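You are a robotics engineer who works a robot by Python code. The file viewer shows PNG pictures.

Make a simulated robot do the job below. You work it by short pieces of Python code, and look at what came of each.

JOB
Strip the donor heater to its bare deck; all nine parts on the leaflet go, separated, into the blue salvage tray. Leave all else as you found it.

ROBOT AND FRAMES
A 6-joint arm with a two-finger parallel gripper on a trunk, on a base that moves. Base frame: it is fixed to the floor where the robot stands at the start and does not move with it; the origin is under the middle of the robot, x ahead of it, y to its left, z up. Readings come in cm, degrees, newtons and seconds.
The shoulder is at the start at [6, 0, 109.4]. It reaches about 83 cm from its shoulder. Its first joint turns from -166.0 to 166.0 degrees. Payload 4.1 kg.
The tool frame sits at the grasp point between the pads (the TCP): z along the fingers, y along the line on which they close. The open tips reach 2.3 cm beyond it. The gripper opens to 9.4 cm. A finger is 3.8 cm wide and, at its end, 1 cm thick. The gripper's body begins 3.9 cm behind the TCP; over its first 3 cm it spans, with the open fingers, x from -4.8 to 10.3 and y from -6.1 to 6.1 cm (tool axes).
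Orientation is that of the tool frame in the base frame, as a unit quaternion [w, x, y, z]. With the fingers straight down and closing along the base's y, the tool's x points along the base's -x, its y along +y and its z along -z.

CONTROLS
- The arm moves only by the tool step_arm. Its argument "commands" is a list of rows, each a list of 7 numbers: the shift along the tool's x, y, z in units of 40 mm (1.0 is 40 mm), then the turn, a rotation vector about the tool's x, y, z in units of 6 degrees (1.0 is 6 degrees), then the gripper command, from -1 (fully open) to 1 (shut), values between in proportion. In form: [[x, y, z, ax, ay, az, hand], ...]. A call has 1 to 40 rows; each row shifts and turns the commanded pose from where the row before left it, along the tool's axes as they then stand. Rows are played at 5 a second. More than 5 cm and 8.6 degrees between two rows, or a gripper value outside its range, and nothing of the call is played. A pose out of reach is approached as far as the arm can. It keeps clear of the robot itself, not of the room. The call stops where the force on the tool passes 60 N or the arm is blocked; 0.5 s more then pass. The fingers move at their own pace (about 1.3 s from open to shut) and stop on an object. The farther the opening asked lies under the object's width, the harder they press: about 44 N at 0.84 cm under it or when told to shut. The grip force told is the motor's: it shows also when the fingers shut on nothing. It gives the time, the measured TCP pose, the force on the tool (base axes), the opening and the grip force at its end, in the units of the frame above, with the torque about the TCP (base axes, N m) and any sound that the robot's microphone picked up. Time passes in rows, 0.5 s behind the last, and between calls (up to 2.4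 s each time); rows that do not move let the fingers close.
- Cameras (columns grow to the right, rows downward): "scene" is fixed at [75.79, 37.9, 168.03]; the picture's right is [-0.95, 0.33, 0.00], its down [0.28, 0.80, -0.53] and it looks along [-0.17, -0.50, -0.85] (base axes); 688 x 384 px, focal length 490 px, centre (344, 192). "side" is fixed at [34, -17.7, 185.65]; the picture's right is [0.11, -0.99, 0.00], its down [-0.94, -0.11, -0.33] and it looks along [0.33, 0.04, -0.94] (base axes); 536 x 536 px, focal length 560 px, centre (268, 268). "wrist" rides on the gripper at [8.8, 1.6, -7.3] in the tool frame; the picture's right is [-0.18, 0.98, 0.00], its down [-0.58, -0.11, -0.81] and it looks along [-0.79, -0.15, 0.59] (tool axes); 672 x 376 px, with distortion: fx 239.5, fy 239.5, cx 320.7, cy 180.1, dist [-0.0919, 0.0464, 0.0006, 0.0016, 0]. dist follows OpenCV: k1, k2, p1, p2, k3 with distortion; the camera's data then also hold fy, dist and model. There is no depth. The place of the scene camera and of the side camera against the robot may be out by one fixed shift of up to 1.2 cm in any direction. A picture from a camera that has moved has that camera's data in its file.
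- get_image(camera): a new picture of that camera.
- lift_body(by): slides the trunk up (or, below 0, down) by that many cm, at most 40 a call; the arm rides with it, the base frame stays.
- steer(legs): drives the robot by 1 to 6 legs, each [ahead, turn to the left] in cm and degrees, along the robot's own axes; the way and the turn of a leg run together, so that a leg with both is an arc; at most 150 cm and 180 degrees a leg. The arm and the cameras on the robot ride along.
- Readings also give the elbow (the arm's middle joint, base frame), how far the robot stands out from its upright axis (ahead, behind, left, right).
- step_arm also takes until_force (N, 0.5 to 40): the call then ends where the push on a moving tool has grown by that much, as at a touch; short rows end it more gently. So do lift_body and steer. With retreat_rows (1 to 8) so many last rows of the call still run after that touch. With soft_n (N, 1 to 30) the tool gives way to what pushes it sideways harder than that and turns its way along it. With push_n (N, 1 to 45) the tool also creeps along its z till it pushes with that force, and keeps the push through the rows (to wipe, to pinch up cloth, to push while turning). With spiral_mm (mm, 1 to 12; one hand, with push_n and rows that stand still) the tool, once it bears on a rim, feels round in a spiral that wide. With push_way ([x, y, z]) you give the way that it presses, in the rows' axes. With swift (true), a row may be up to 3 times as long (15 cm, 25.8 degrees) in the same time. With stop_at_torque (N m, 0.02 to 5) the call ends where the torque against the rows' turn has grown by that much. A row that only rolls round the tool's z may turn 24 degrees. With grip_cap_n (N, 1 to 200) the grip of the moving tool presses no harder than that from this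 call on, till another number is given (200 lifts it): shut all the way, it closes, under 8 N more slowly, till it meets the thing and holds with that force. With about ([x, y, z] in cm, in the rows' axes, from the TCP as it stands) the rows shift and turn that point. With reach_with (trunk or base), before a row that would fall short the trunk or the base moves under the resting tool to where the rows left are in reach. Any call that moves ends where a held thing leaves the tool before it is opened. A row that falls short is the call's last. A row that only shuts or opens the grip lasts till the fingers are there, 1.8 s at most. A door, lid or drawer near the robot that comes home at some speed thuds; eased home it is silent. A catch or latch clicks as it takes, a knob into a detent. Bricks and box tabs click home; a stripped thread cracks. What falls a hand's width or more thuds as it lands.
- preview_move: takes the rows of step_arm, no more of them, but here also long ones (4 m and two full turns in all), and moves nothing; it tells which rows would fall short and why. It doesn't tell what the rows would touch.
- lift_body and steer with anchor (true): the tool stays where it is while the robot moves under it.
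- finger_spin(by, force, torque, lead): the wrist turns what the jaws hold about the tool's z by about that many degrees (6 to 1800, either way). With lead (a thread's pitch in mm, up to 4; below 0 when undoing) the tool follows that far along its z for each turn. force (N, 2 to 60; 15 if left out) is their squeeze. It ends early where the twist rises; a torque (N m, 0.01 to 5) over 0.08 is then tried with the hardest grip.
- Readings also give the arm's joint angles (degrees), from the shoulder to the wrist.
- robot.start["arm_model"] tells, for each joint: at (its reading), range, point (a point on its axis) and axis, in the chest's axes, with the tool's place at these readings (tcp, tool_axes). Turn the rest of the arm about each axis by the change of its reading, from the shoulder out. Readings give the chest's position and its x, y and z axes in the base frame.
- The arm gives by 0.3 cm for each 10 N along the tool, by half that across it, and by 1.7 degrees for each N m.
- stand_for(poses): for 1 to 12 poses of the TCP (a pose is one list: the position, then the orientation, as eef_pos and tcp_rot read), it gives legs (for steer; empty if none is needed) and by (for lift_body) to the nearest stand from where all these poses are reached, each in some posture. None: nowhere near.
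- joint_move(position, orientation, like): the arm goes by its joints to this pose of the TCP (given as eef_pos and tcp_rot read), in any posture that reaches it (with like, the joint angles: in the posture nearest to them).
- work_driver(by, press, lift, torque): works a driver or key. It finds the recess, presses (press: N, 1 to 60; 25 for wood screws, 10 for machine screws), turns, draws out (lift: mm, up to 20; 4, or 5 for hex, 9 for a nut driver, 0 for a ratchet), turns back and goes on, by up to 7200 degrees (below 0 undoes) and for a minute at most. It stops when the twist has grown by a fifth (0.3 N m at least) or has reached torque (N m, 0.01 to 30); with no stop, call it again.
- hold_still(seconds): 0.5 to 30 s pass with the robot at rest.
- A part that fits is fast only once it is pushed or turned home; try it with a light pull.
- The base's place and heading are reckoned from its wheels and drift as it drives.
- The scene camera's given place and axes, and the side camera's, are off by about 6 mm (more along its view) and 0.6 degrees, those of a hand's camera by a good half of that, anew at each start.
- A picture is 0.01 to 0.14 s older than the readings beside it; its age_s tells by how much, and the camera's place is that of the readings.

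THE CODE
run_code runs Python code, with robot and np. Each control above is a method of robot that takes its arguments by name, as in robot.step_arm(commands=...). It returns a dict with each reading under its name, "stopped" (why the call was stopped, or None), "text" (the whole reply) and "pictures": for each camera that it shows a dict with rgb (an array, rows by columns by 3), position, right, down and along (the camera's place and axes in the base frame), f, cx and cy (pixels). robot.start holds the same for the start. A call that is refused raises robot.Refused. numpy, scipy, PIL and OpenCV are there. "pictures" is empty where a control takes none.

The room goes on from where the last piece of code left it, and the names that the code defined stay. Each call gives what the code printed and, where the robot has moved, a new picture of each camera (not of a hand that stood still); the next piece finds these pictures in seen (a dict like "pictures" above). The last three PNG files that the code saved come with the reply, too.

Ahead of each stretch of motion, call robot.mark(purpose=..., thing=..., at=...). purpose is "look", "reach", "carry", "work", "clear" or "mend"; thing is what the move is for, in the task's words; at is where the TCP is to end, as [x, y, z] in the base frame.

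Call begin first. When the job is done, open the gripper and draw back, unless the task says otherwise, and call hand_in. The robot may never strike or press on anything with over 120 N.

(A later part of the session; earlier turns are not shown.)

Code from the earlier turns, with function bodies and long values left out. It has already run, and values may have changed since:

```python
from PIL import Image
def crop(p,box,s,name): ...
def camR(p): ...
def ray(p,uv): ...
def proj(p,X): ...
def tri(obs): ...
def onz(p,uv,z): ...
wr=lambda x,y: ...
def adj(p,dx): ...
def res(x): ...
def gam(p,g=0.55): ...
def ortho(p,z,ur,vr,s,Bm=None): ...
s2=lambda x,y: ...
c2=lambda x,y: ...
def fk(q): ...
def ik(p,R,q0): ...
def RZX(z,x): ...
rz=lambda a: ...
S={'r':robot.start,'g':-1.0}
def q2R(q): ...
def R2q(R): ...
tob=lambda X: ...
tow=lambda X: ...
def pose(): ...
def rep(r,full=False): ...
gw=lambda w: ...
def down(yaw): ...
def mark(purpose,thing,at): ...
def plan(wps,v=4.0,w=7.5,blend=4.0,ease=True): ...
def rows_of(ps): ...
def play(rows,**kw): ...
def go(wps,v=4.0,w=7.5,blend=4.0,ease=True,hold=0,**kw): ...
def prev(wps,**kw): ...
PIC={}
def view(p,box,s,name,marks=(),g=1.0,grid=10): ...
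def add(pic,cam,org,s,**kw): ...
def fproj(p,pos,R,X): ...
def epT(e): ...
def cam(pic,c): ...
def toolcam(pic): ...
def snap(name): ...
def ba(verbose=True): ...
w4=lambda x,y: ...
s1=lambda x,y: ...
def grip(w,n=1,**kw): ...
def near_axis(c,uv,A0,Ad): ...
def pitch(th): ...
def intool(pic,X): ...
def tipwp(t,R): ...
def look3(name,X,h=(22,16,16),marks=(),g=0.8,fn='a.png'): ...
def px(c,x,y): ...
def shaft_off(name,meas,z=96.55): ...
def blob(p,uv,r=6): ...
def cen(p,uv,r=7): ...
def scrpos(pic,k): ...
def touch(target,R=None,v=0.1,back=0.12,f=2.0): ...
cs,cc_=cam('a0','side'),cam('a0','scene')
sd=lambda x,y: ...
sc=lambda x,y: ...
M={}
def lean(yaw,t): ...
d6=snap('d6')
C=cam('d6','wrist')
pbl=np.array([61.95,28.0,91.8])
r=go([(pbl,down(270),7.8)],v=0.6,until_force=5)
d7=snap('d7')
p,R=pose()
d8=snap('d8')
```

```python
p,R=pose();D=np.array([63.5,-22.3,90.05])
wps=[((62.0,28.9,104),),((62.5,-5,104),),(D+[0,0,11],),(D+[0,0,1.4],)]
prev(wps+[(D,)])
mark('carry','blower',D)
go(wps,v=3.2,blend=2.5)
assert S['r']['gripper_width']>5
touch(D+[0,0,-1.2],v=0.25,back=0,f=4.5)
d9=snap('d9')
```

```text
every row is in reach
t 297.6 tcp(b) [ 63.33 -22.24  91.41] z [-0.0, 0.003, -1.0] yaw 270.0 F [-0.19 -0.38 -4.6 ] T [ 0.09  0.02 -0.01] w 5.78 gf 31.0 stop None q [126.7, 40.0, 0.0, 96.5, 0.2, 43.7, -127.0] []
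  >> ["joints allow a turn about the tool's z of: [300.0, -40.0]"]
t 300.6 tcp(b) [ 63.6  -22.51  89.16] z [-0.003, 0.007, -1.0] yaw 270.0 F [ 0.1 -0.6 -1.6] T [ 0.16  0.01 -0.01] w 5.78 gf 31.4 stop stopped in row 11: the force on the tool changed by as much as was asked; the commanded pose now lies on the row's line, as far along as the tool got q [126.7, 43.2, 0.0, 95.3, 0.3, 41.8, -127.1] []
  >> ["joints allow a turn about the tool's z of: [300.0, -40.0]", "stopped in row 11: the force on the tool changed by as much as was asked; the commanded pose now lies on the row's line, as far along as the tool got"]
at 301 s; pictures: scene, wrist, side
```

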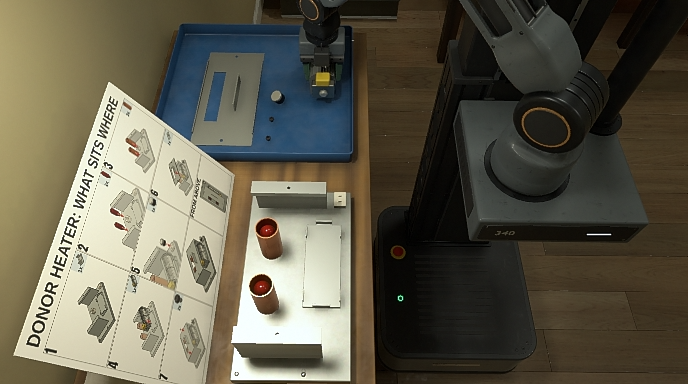

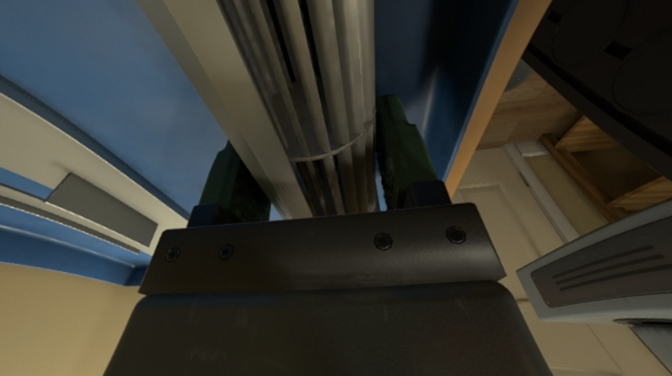

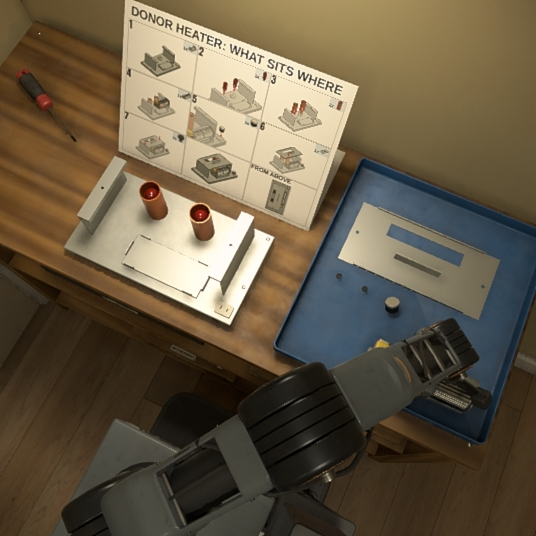

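```python
mark('clear','blower',pose()[0]+[0,0,8])
grip(7.3,1)
p,R=pose();ps=np.array([71.25,22.06,94.2])
mark('reach','right sleeve',ps)
go([(p+[0,0,9],),((67,-2,103),None,6.5),(ps+[0,-1.5,8.8],down(270),5.8),(ps+[0,0,4.3],)],v=3.8)
e1=snap('e1')
def ringpts(c,r,n=16): return [np.array(c)+[r*np.cos(a),r*np.sin(a),0] for a in np.linspace(0,2*np.pi,n,endpoint=False)]
C=cam('e1','wrist')
view(e1['wrist'],(220,30,420,210),6,'a.png',[proj(C,q) for q in ringpts(M['slR'],1.92)],g=0.7)
```

```text
t 301.4 tcp(b) [ 63.62 -22.52  89.15] z [-0.003, 0.007, -1.0] yaw 270.1 F [ 1.04  0.35 -0.9 ] T [-0.01  0.02  0.01] w 7.27 gf 0.1 stop None q [126.7, 43.3, 0.0, 95.2, 0.3, 41.8, -127.2] []
  >> ['mean force: [-0.34, 0.03, -0.62]', "joints allow a turn about the tool's z of: [300.0, -40.0]"]
t 305.4 tcp(b) [71.48 22.39 98.49] z [-0.001, -0.002, -1.0] yaw 270.1 F [-0.32  0.31 -0.5 ] T [-0.01 -0.01 -0.03] w 5.91 gf 0.0 stop None q [71.6, 33.9, 0.0, 92.5, -0.2, 53.8, -71.6] []
  >> ["joints allow a turn about the tool's z of: [240.0, -100.0]"]
at 305 s; pictures: scene, wrist, side, a.png
```

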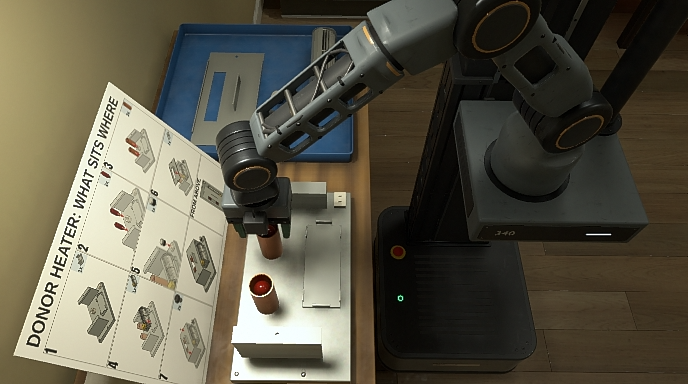

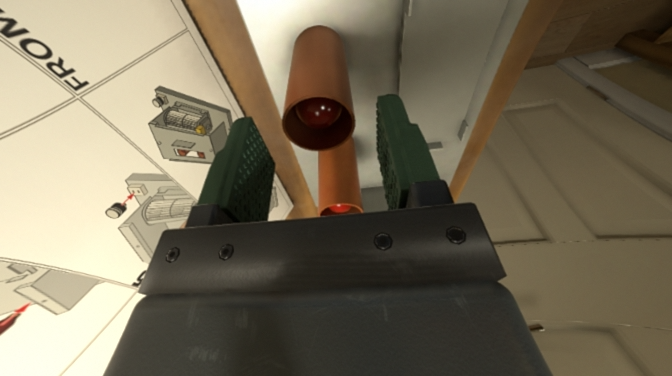

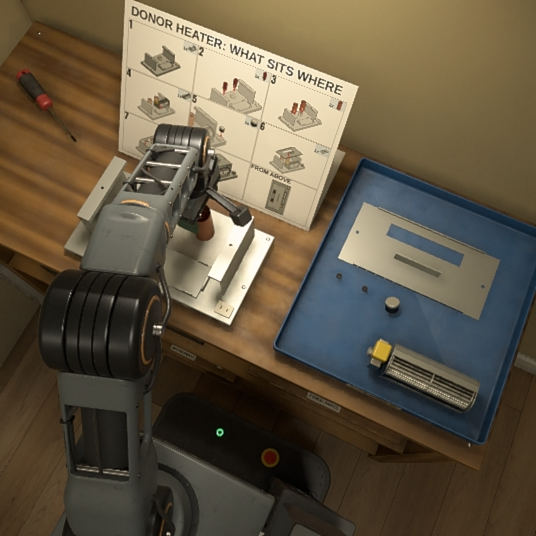

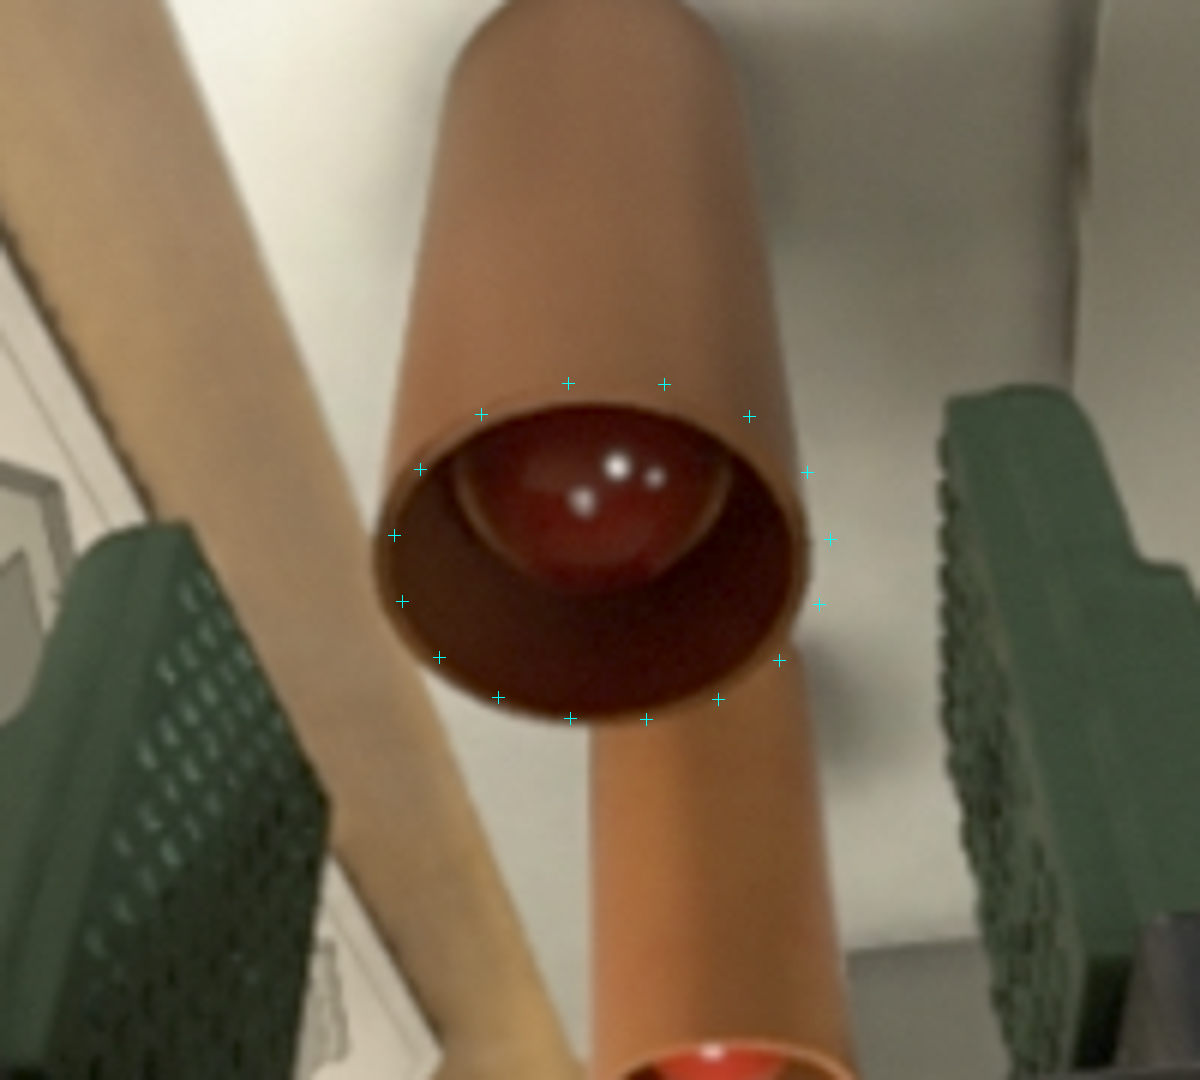

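```python
p,R=pose();ps=np.array([p[0],p[1]-0.15,94.2])
mark('reach','right sleeve',ps)
go([(ps,None,5.2)],v=1.8)
grip(0,2,grip_cap_n=16)
p,R=pose()
mark('work','right sleeve',p+[0,0,10])
go([(p+[0,0,9.5],)],v=0.5,until_force=10)
e2=snap('e2')
view(e2['wrist'],(220,0,420,220),5,'a.png',g=0.7)
```

```text
t 306.7 tcp(b) [71.52 21.66 94.19] z [-0.001, -0.002, -1.0] yaw 270.1 F [-0.12 -0.25  0.4 ] T [ 0.01 -0.02 -0.01] w 5.25 gf 0.0 stop None q [72.2, 38.0, 0.0, 94.1, -0.2, 48.1, -72.2] []
  >> ["joints allow a turn about the tool's z of: [240.0, -100.0]"]
t 308.5 tcp(b) [71.54 21.72 94.17] z [-0.001, -0.002, -1.0] yaw 270.1 F [0.56 1.14 0.5 ] T [ 0.02 -0.    0.03] w 3.88 gf 13.4 stop None q [72.1, 38.1, 0.0, 93.9, -0.2, 48.1, -72.1] []
  >> ['mean force: [0.23, -0.11, -0.01]', "joints allow a turn about the tool's z of: [240.0, -100.0]"]
t 313.1 tcp(b) [ 71.47  21.83 103.56] z [-0.001, -0.002, -1.0] yaw 270.1 F [-0.25 -1.14 -0.1 ] T [-0.03 -0.02 -0.01] w 3.88 gf 13.4 stop None q [72.0, 29.3, 0.0, 90.5, -0.2, 60.4, -72.0] []
  >> ["joints allow a turn about the tool's z of: [240.0, -100.0]"]
at 313 s; pictures: scene, wrist, side, a.png
```

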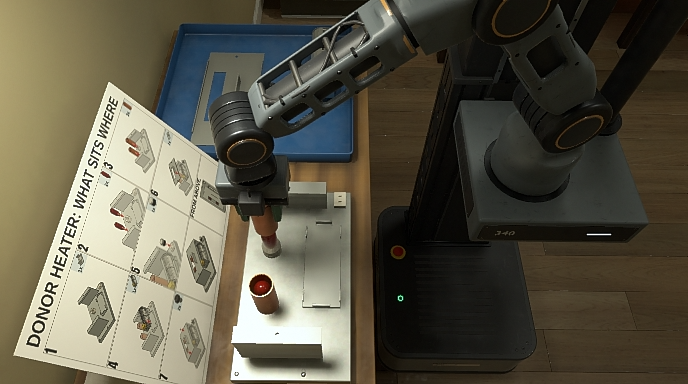

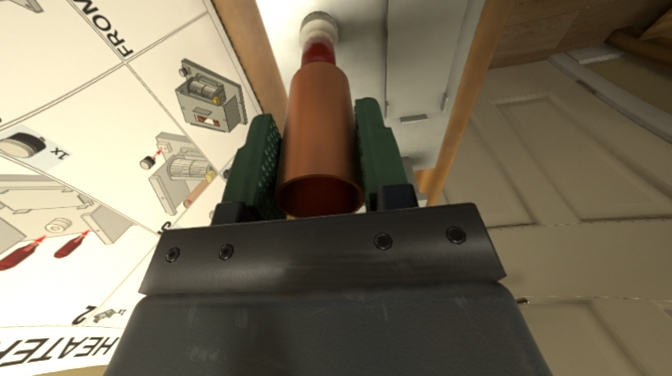

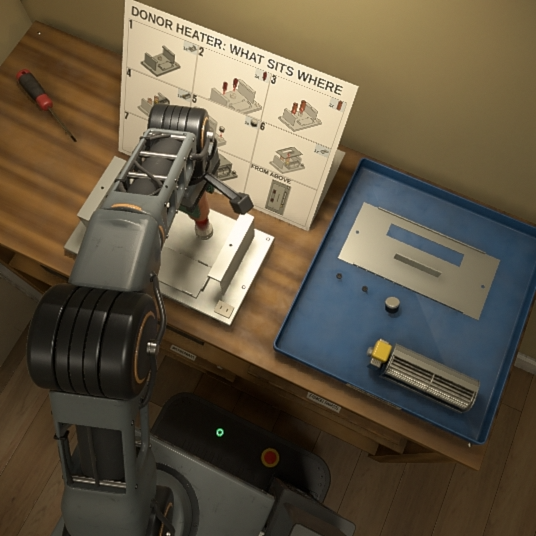

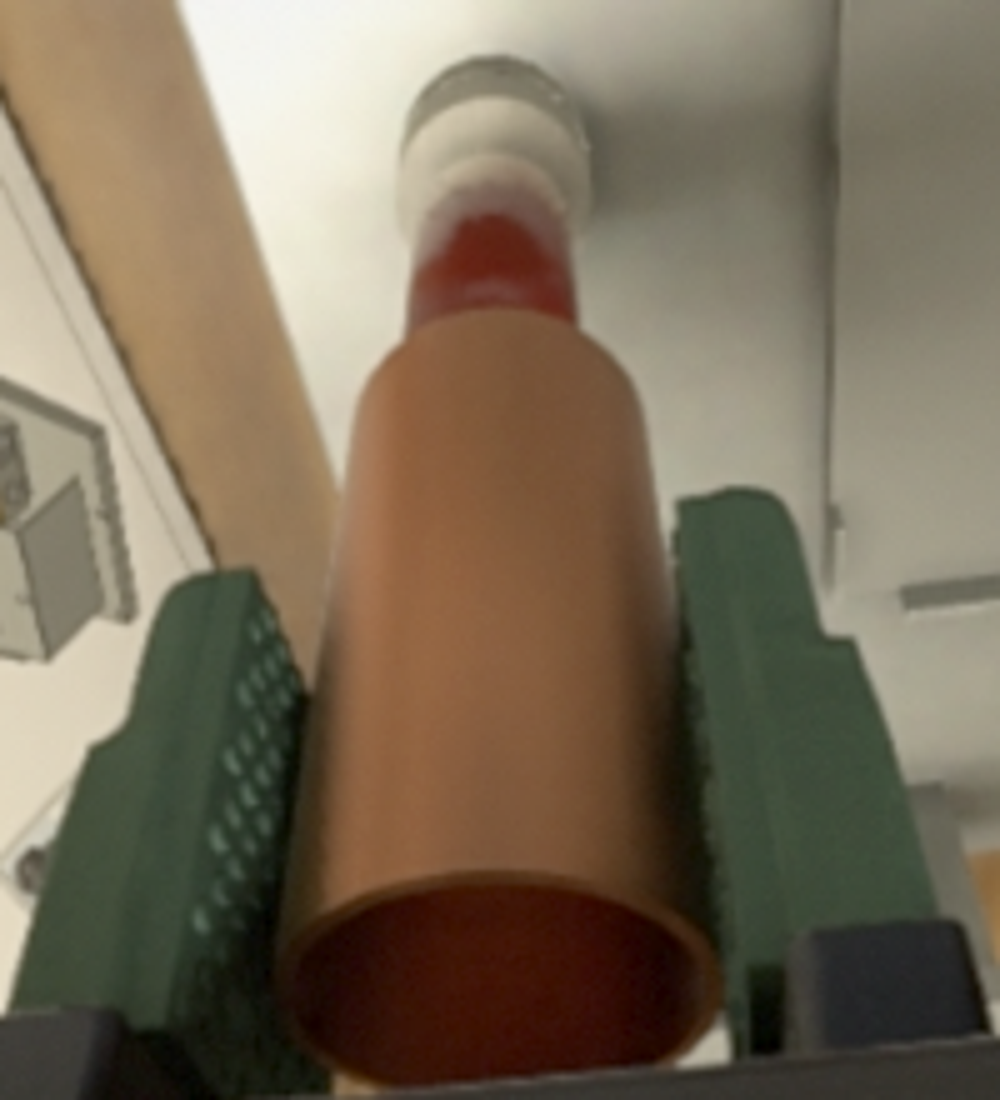

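```python
p,R=pose();D=np.array([72.4,-30.8,92.2])
wps=[(p+[0,-1,2.3],),((71.8,5,105.8),),(D+[0,0,8],),(D+[0,0,1.0],)]
prev(wps+[(D,)])
mark('carry','right sleeve',D)
go(wps,v=3.6,blend=4)
assert S['r']['gripper_width']>3.5
r=touch(D+[0,0,-1.2],v=0.2,back=0,f=2.5)
assert r['stopped']
mark('clear','right sleeve',pose()[0]+[0,0,6])
grip(5.6,1)
p,R=pose();ps=np.array([71.4,32.15,94.2])
mark('reach','left sleeve',ps)
go([(p+[0,0,8],),((71.5,0,102.5),),(ps+[0,-1.5,8.3],down(270),5.8),(ps+[0,0,4.3],)],v=3.8,blend=3)
e3=snap('e3');C=cam('e3','wrist');tc=toolcam('e3')
view(e3['wrist'],(220,30,420,210),5,'a.png',[proj(tc,q) for q in ringpts((0,0,pose()[0][2]-95.72),1.92)],g=0.7)
```

```text
every row is in reach
t 317.4 tcp(b) [ 72.   -30.83  93.2 ] z [-0.001, -0.002, -1.0] yaw 270.1 F [-0.07  0.82 -0.5 ] T [-0.01  0.04  0.01] w 3.88 gf 13.2 stop None q [128.1, 59.4, 0.0, 56.2, -0.3, 64.4, -128.1] []
  >> ["joints allow a turn about the tool's z of: [300.0, -40.0]"]
t 319.6 tcp(b) [ 72.21 -30.82  92.27] z [-0.001, -0.002, -1.0] yaw 270.1 F [0.12 0.89 0.6 ] T [ 0.03 -0.01  0.  ] w 3.88 gf 13.7 stop stopped in row 9: the force on the tool changed by as much as was asked; the commanded pose now lies on the row's line, as far along as the tool got q [127.9, 60.8, 0.0, 55.3, -0.2, 63.8, -127.9] []
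  >> ["joints allow a turn about the tool's z of: [300.0, -40.0]", "stopped in row 9: the force on the tool changed by as much as was asked; the commanded pose now lies on the row's line, as far along as the tool got"]
t 320.4 tcp(b) [ 72.03 -30.81  92.22] z [-0.001, -0.002, -1.0] yaw 270.1 F [-0.25 -0.82 -0.3 ] T [-0.02  0.03  0.  ] w 5.59 gf 0.1 stop None q [128.0, 60.7, 0.0, 55.7, -0.2, 63.6, -128.0] []
  >> ['mean force: [-0.05, -0.06, 0.23]', "joints allow a turn about the tool's z of: [300.0, -40.0]"]
t 325.3 tcp(b) [71.91 32.05 98.11] z [-0.003, 0.002, -1.0] yaw 269.4 F [ 0.79 -0.15 -0.2 ] T [-0.03  0.04  0.03] w 5.86 gf 0.1 stop None q [61.9, 41.2, 0.0, 80.6, 0.1, 58.3, -61.6] []
  >> ["joints allow a turn about the tool's z of: [230.0, -110.0]"]
at 325 s; pictures: scene, wrist, side, a.png
```

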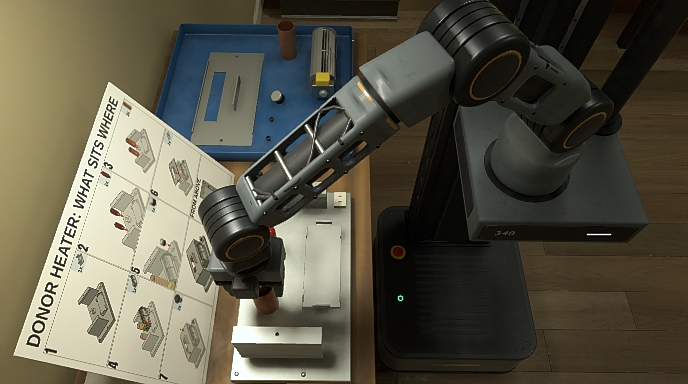

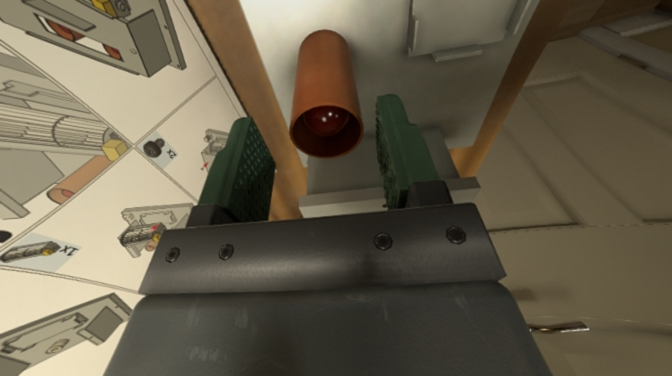

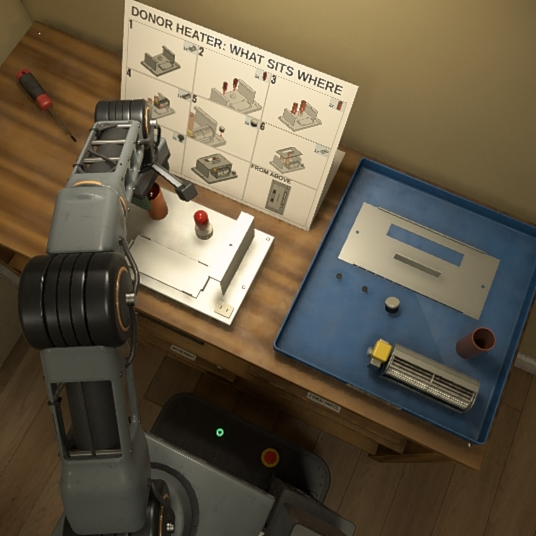

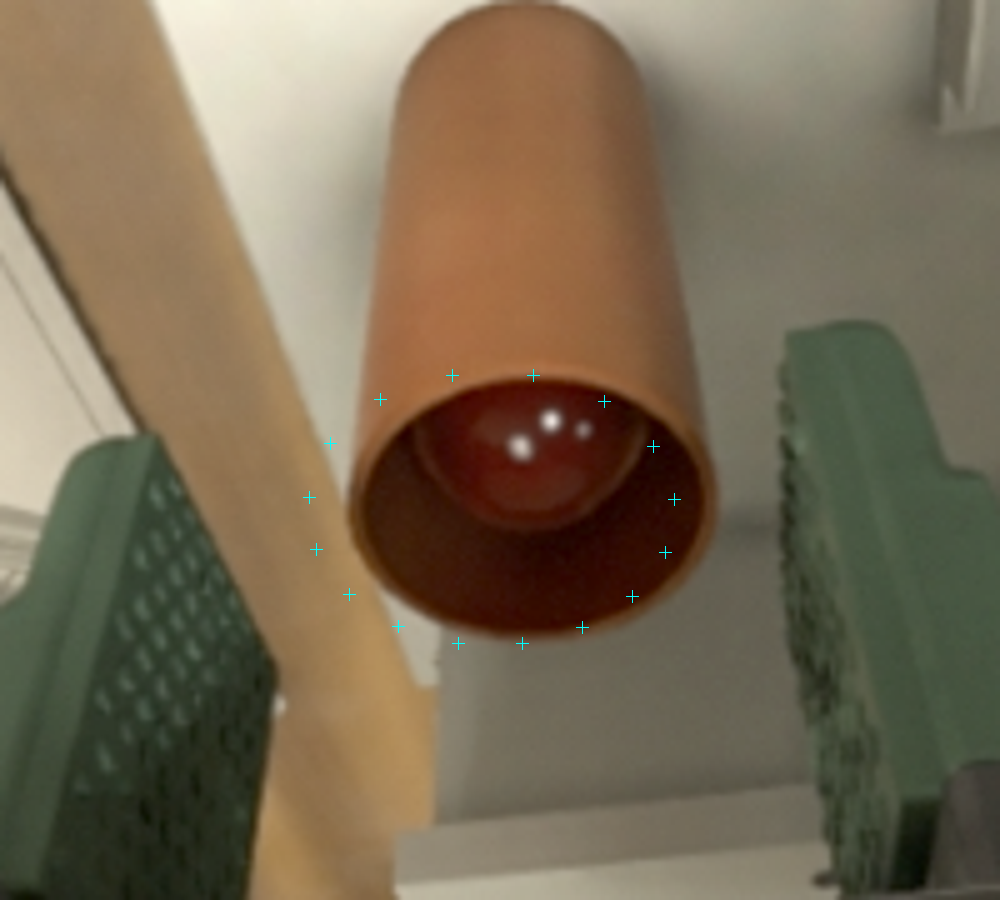

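```python
p,R=pose();zt_=p[2]-95.72
X=onz(tc,proj(tc,(0,0,zt_))+np.array([42,-6])/5,zt_);q=p+R@X;print(X,q)
ps=np.array([q[0],q[1],94.2])
mark('reach','left sleeve',ps)
go([(ps,None,5.2)],v=1.8)
r=grip(0,2,grip_cap_n=16)
assert np.linalg.norm(r['force'])<4.5
p,R=pose()
mark('work','left sleeve',p+[0,0,9.5])
go([(p+[0,0,9.5],)],v=0.5,until_force=10)
e4=snap('e4')
```

```text
[0.   0.45 2.39] [71.45 32.05 95.72]
t 326.4 tcp(b) [71.44 32.19 94.12] z [0.01, 0.003, -1.0] yaw 269.4 F [-0.04  0.73  0.  ] T [-0.    0.01  0.02] w 5.16 gf 0.0 stop None q [61.5, 44.1, 0.0, 83.0, -0.1, 52.5, -61.0] []
  >> ["joints allow a turn about the tool's z of: [230.0, -110.0]"]
t 328.2 tcp(b) [71.47 32.17 94.17] z [0.001, 0.004, -1.0] yaw 269.5 F [-0.22  0.35 -0.6 ] T [ 0.01 -0.01  0.  ] w 3.86 gf 12.9 stop None q [61.6, 44.3, 0.0, 82.6, 0.1, 53.1, -61.3] []
  >> ['mean force: [0.09, -0.12, 0.45]', "joints allow a turn about the tool's z of: [230.0, -110.0]"]
t 332.9 tcp(b) [ 71.17  32.29 103.81] z [0.001, 0.004, -1.0] yaw 269.5 F [ 0.54 -0.03 -0.5 ] T [-0.01 -0.01 -0.01] w 3.86 gf 13.3 stop None q [61.4, 36.3, 0.0, 78.7, 0.1, 65.0, -61.1] []
  >> ["joints allow a turn about the tool's z of: [230.0, -110.0]"]
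at 333 s; pictures: scene, wrist, side
```

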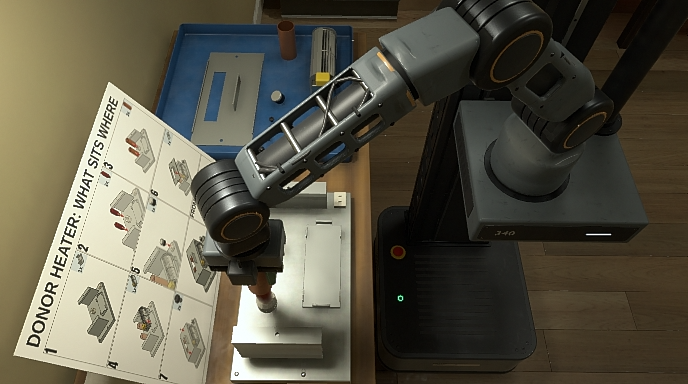

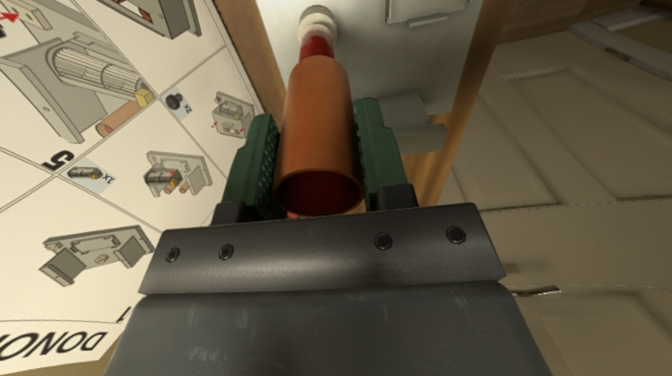

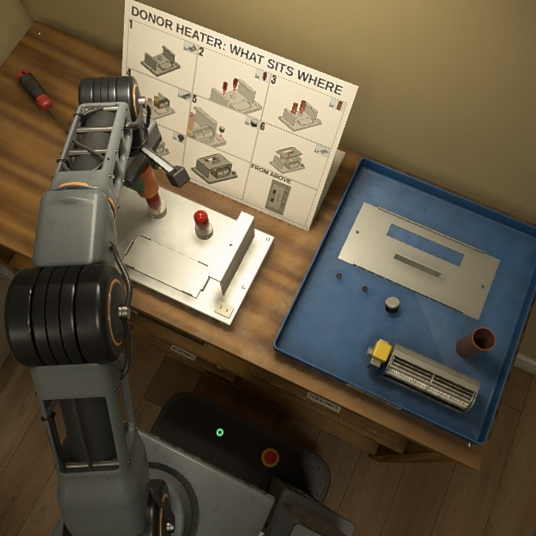

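```python
p,R=pose();D=np.array([72.4,-23.3,92.25])
wps=[(p+[0,-1,2.1],),((71.8,5,105.8),),(D+[0,0,8],),(D+[0,0,0.9],)]
mark('carry','left sleeve',D)
go(wps,v=3.6,blend=4)
assert S['r']['gripper_width']>3.5
r=touch(D+[0,0,-0.8],v=0.2,back=0,f=2.5)
e5=snap('e5')
view(e5['side'],(130,170,230,250),11,'a.png',g=0.8)
view(e5['scene'],(240,215,300,320),10,'b.png',g=0.8)
im=view(PIC['e2']['wrist'],(0,190,130,300),9,None).rotate(140,expand=True,resample=Image.BICUBIC);im.save('c.png')
```

```text
t 337.3 tcp(b) [ 72.64 -23.41  93.4 ] z [0.001, 0.004, -1.0] yaw 269.6 F [ 0.15  0.79 -0.6 ] T [-0.03 -0.02  0.04] w 3.86 gf 12.6 stop None q [121.9, 51.3, 0.0, 71.3, 0.1, 57.5, -121.6] []
  >> ["joints allow a turn about the tool's z of: [290.0, -50.0]"]
t 339.4 tcp(b) [ 72.55 -23.41  92.14] z [0.001, 0.004, -1.0] yaw 269.5 F [-0.06 -0.44  0.9 ] T [-0.03 -0.01 -0.01] w 3.86 gf 12.6 stop stopped in row 8: the force on the tool changed by as much as was asked; the commanded pose now lies on the row's line, as far along as the tool got q [121.9, 52.4, 0.0, 71.3, 0.1, 56.3, -121.6] []
  >> ["joints allow a turn about the tool's z of: [290.0, -50.0]", "stopped in row 8: the force on the tool changed by as much as was asked; the commanded pose now lies on the row's line, as far along as the tool got"]
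at 339 s; pictures: scene, wrist, side, a.png, b.png, c.png
```

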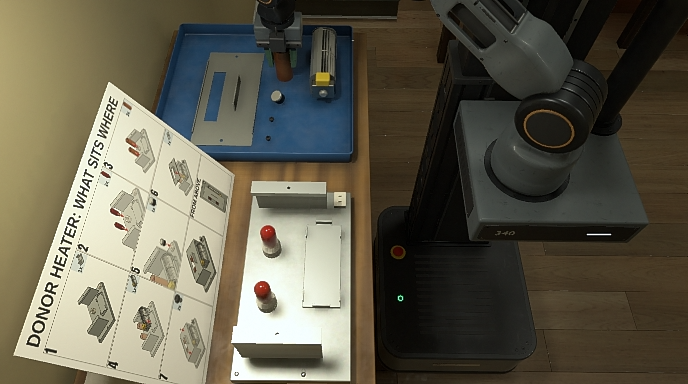

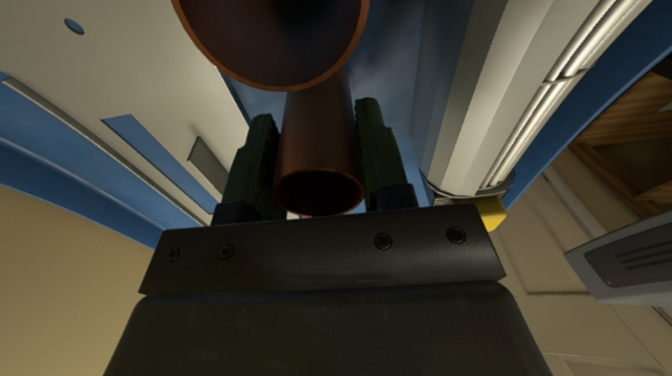

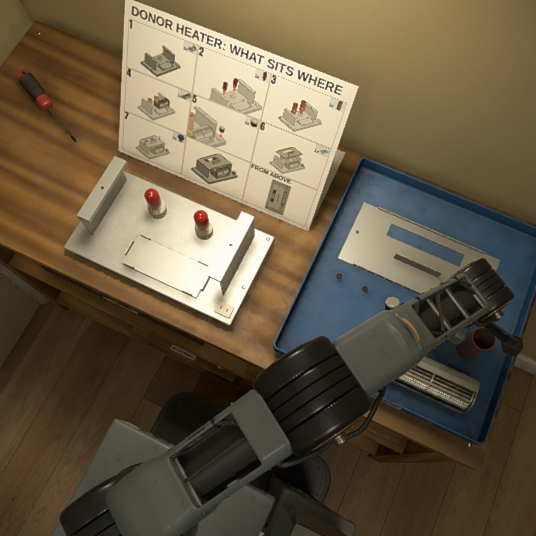

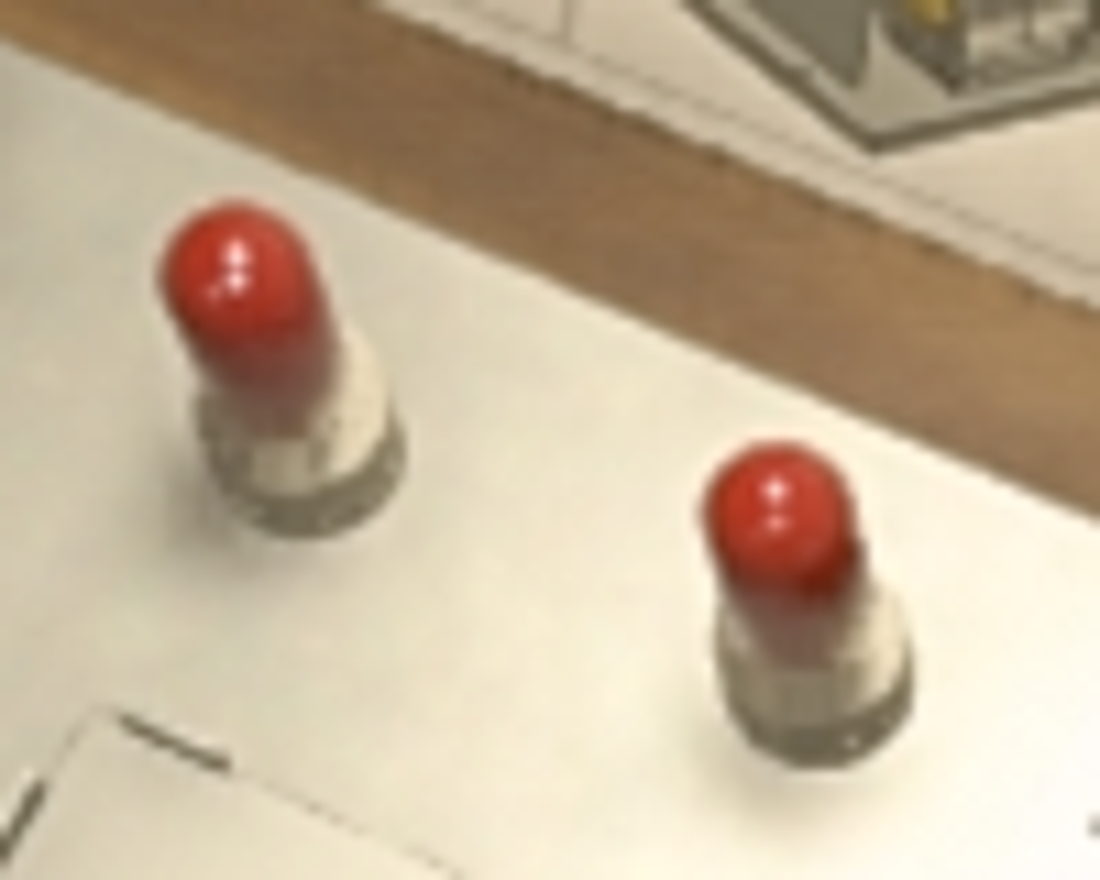

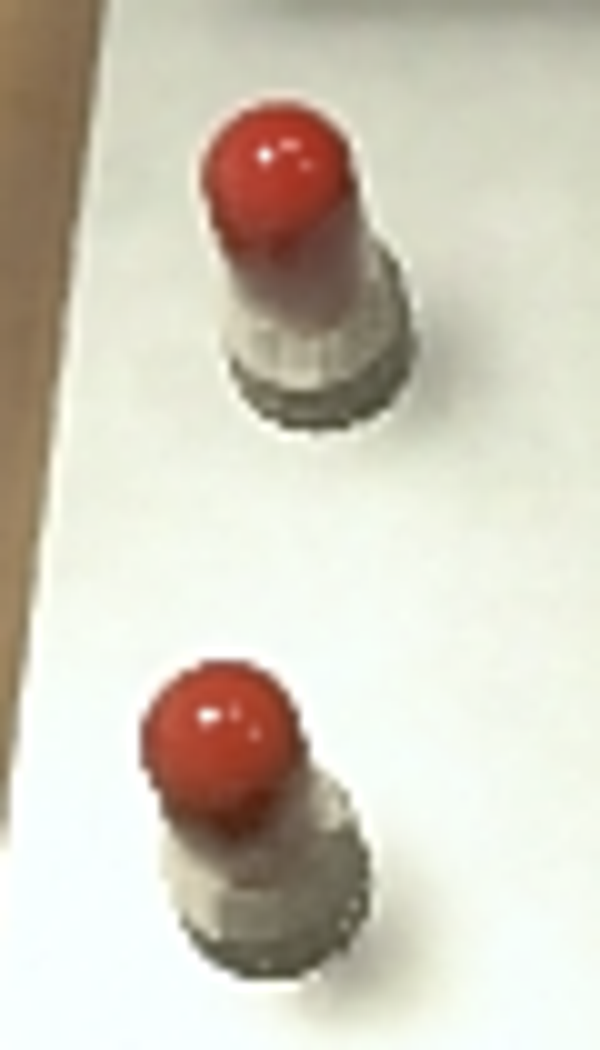

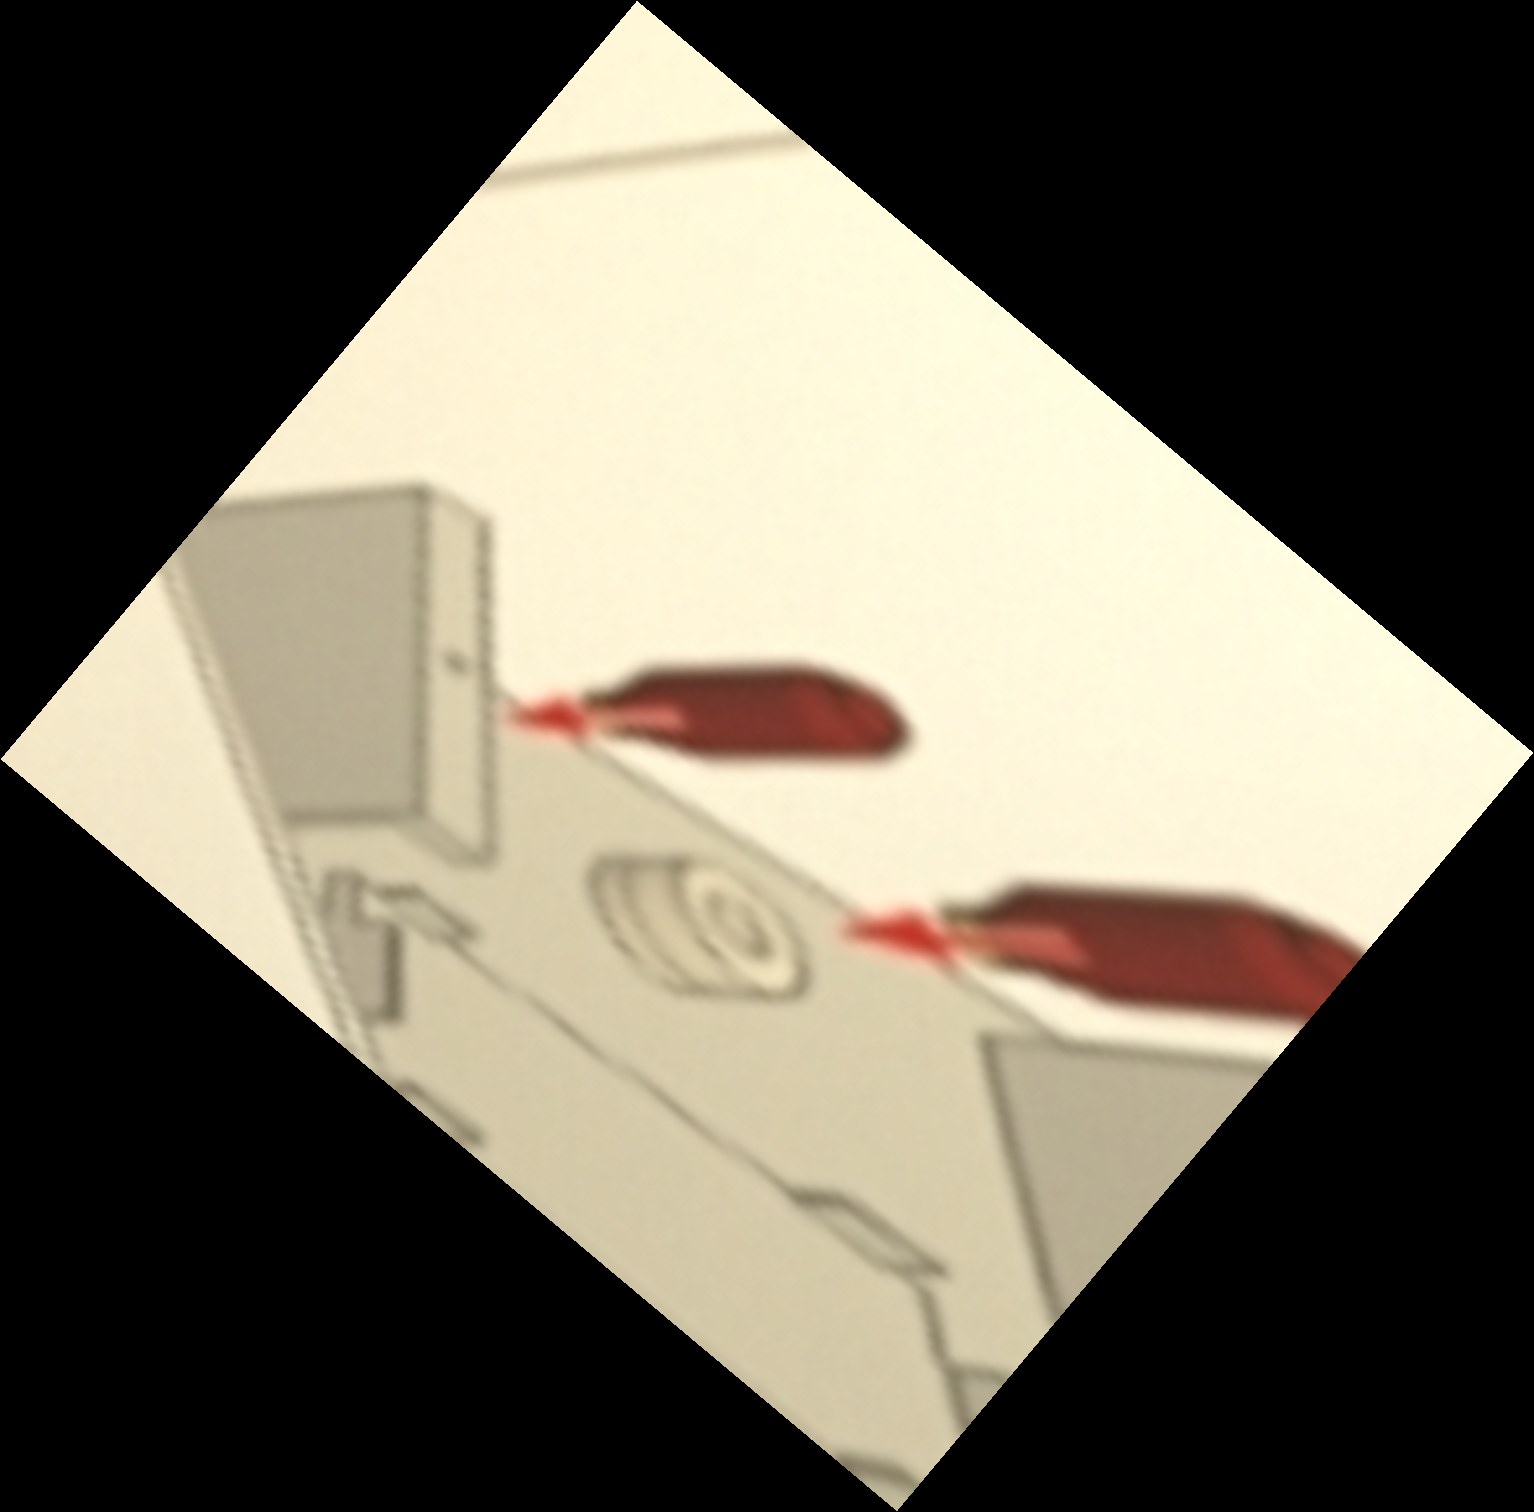

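```python
LR=tri([(cs,(130+777/11,170+515/11)),(cc_,(267.8,232.5))])[0];LL=tri([(cs,(130+237/11,170+277/11)),(cc_,(262.2,288.9))])[0];print(LR,LL)
mark('clear','left sleeve',pose()[0]+[0,0,6])
grip(5.6,1)
p,R=pose();pl=np.array([71.35,22.08,LR[2]])
mark('reach','right lamp',pl)
go([(p+[0,0,8],),((71.5,0,102.5),down(235)),((71.35,21,102.3),down(198),4.2),((71.35,22.08,97.6),)],v=3.8,blend=3)
f1=snap('f1');C=cam('f1','wrist');tc=toolcam('f1')
view(f1['wrist'],(260,0,380,160),7,'a.png',[proj(tc,(0,0,pose()[0][2]-z)) for z in (LR[2],89)],g=0.7)
```

```text
[71.21 22.14 94.19] [71.2  32.09 94.17]
t 340.2 tcp(b) [ 72.82 -23.35  92.25] z [0.001, 0.004, -1.0] yaw 269.6 F [ 0.29 -0.22 -0.1 ] T [-0.05  0.   -0.02] w 5.6 gf 0.1 stop None q [121.8, 52.5, 0.0, 71.2, 0.1, 56.4, -121.5] []
  >> ['mean force: [0.03, -0.42, -0.06]', "joints allow a turn about the tool's z of: [290.0, -50.0]"]
t 344.0 tcp(b) [71.28 22.2  97.3 ] z [0.001, -0.004, -1.0] yaw 198.1 F [ 0.54 -0.03  0.8 ] T [-0.01 -0.    0.01] w 4.18 gf 0.1 stop None q [71.6, 34.6, 0.0, 93.8, -0.3, 51.5, 0.4] []
  >> ["joints allow a turn about the tool's z of: [170.0, -170.0]"]
at 344 s; pictures: scene, wrist, side, a.png
```

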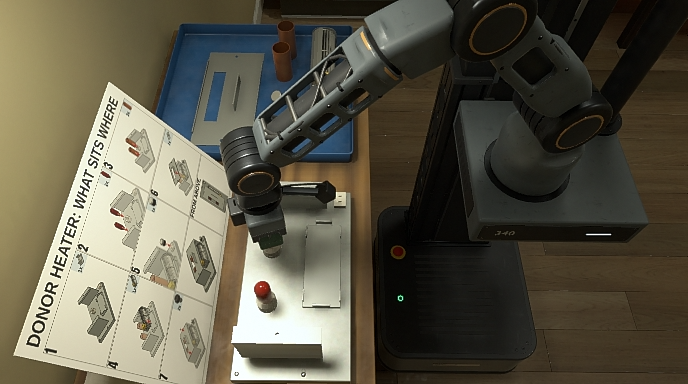

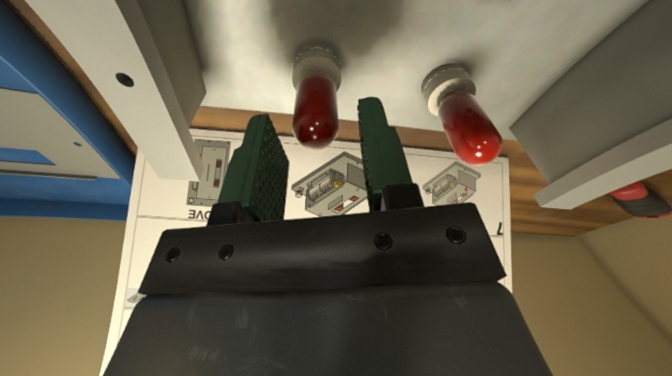

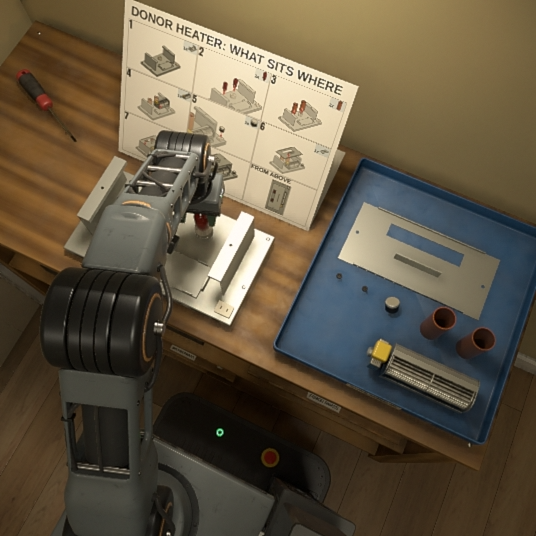

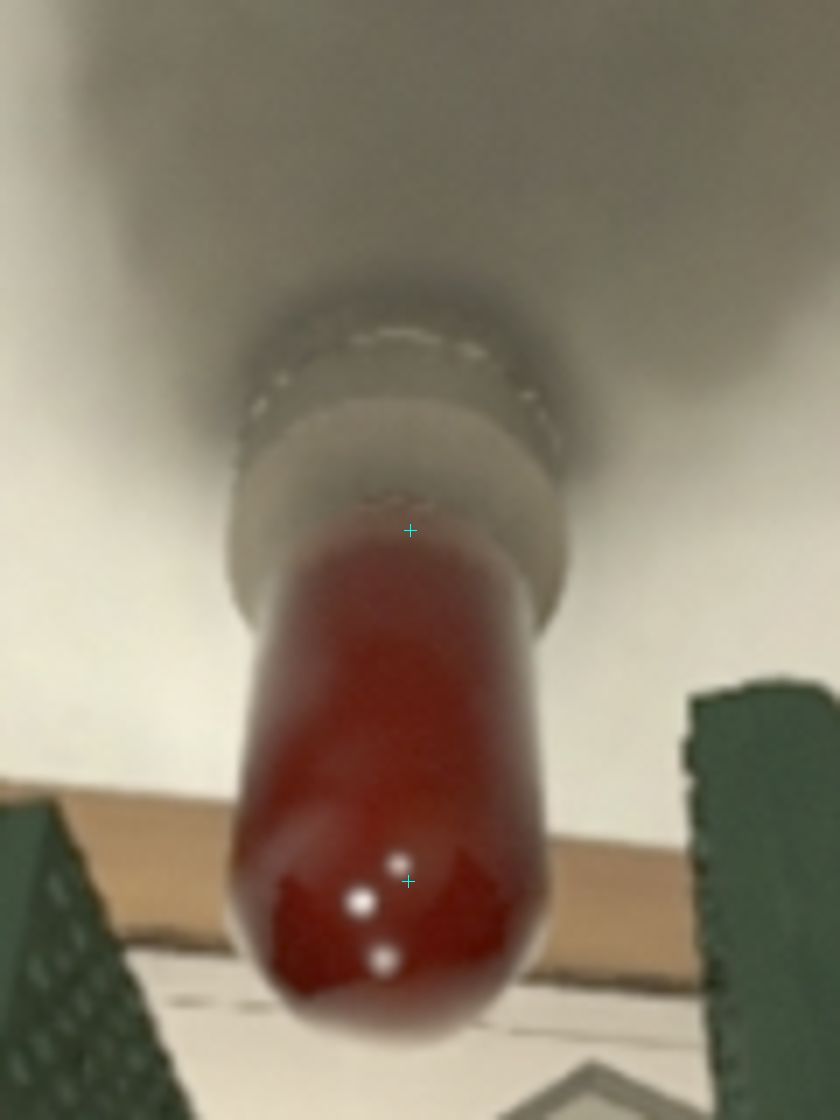

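```python
p,R=pose();X=onz(tc,(260+389/7,886/7),p[2]-94.19);q=p+R@X;print(X,q)
mark('reach','right lamp',(q[0],q[1],94.0))
go([((q[0],q[1],94.0),down(198),3.5)],v=1.5)
f2=snap('f2');tc=toolcam('f2')
view(f2['wrist'],(260,30,380,220),6,'a.png',[proj(tc,(0,0,pose()[0][2]-z)) for z in (LR[2],89.3)],g=0.7)
```

```text
[-0.02 -0.16  3.11] [71.35 22.04 94.19]
t 345.4 tcp(b) [71.2  21.94 94.09] z [0.001, -0.004, -1.0] yaw 198.1 F [-0.63  0.31 -0.5 ] T [0. 0. 0.] w 3.57 gf 0.0 stop None q [71.8, 37.7, 0.0, 94.9, -0.3, 47.3, 0.2] []
  >> ["joints allow a turn about the tool's z of: [170.0, -170.0]"]
at 345 s; pictures: scene, wrist, side, a.png
```

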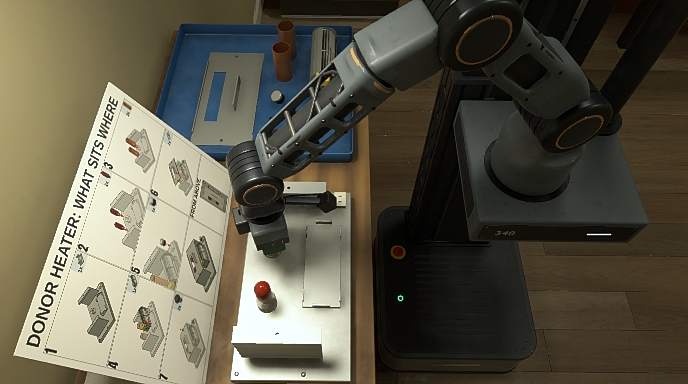

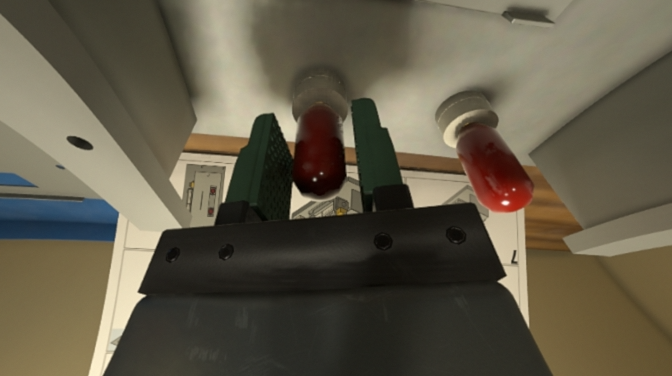

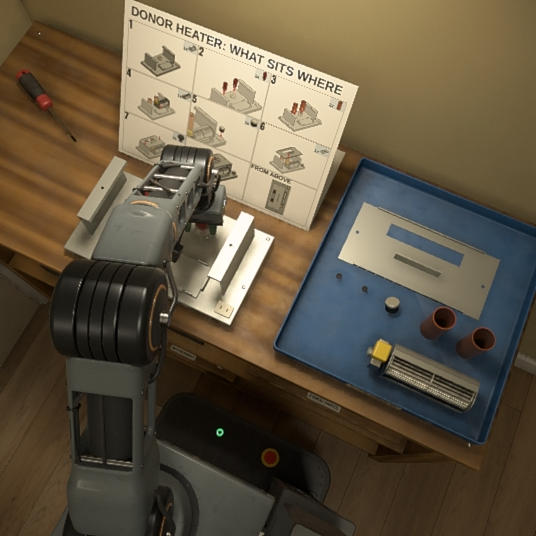

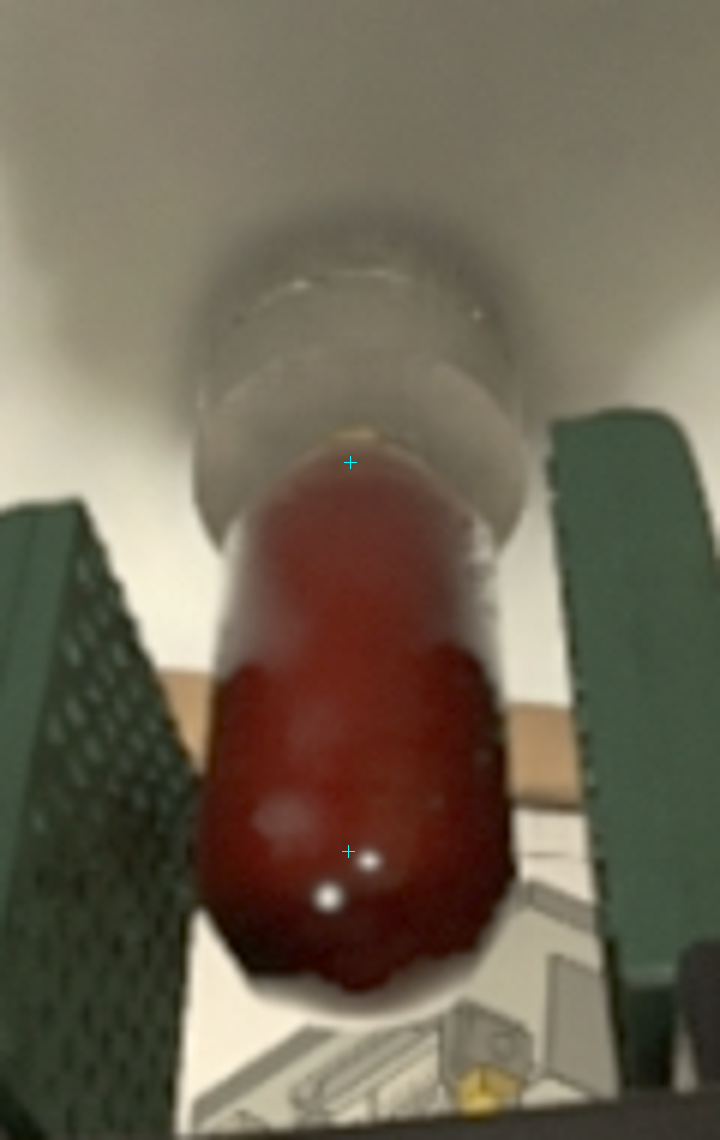

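```python
mark('work','right lamp',pose()[0]+[0,0,1])
r=rep(robot.finger_spin(by=-1080,force=13,lead=-2.8));print(r['text'].splitlines()[-4:])
f3=snap('f3');tc=toolcam('f3')
view(f3['wrist'],(260,30,380,220),6,'a.png',g=0.7)
```

```text
t 392.7 tcp(b) [71.48 22.03 95.34] z [-0.007, 0.01, -1.0] yaw 349.1 F [0.09 0.03 0.1 ] T [-0.02 -0.01 -0.01] w 2.53 gf 11.0 stop it has come off its thread and is still held q [72.1, 37.1, 0.0, 93.5, 0.9, 49.6, -151.9] []
['chest axes: [[0.3235, 0.9462, 0.0], [-0.9462, 0.3235, 0.0001], [0.0001, 0.0, 1.0]]', 'fingers rolled: -1051.0', 'strokes: 8', 'stopped: it has come off its thread and is still held']
at 393 s; pictures: scene, wrist, side, a.png
```

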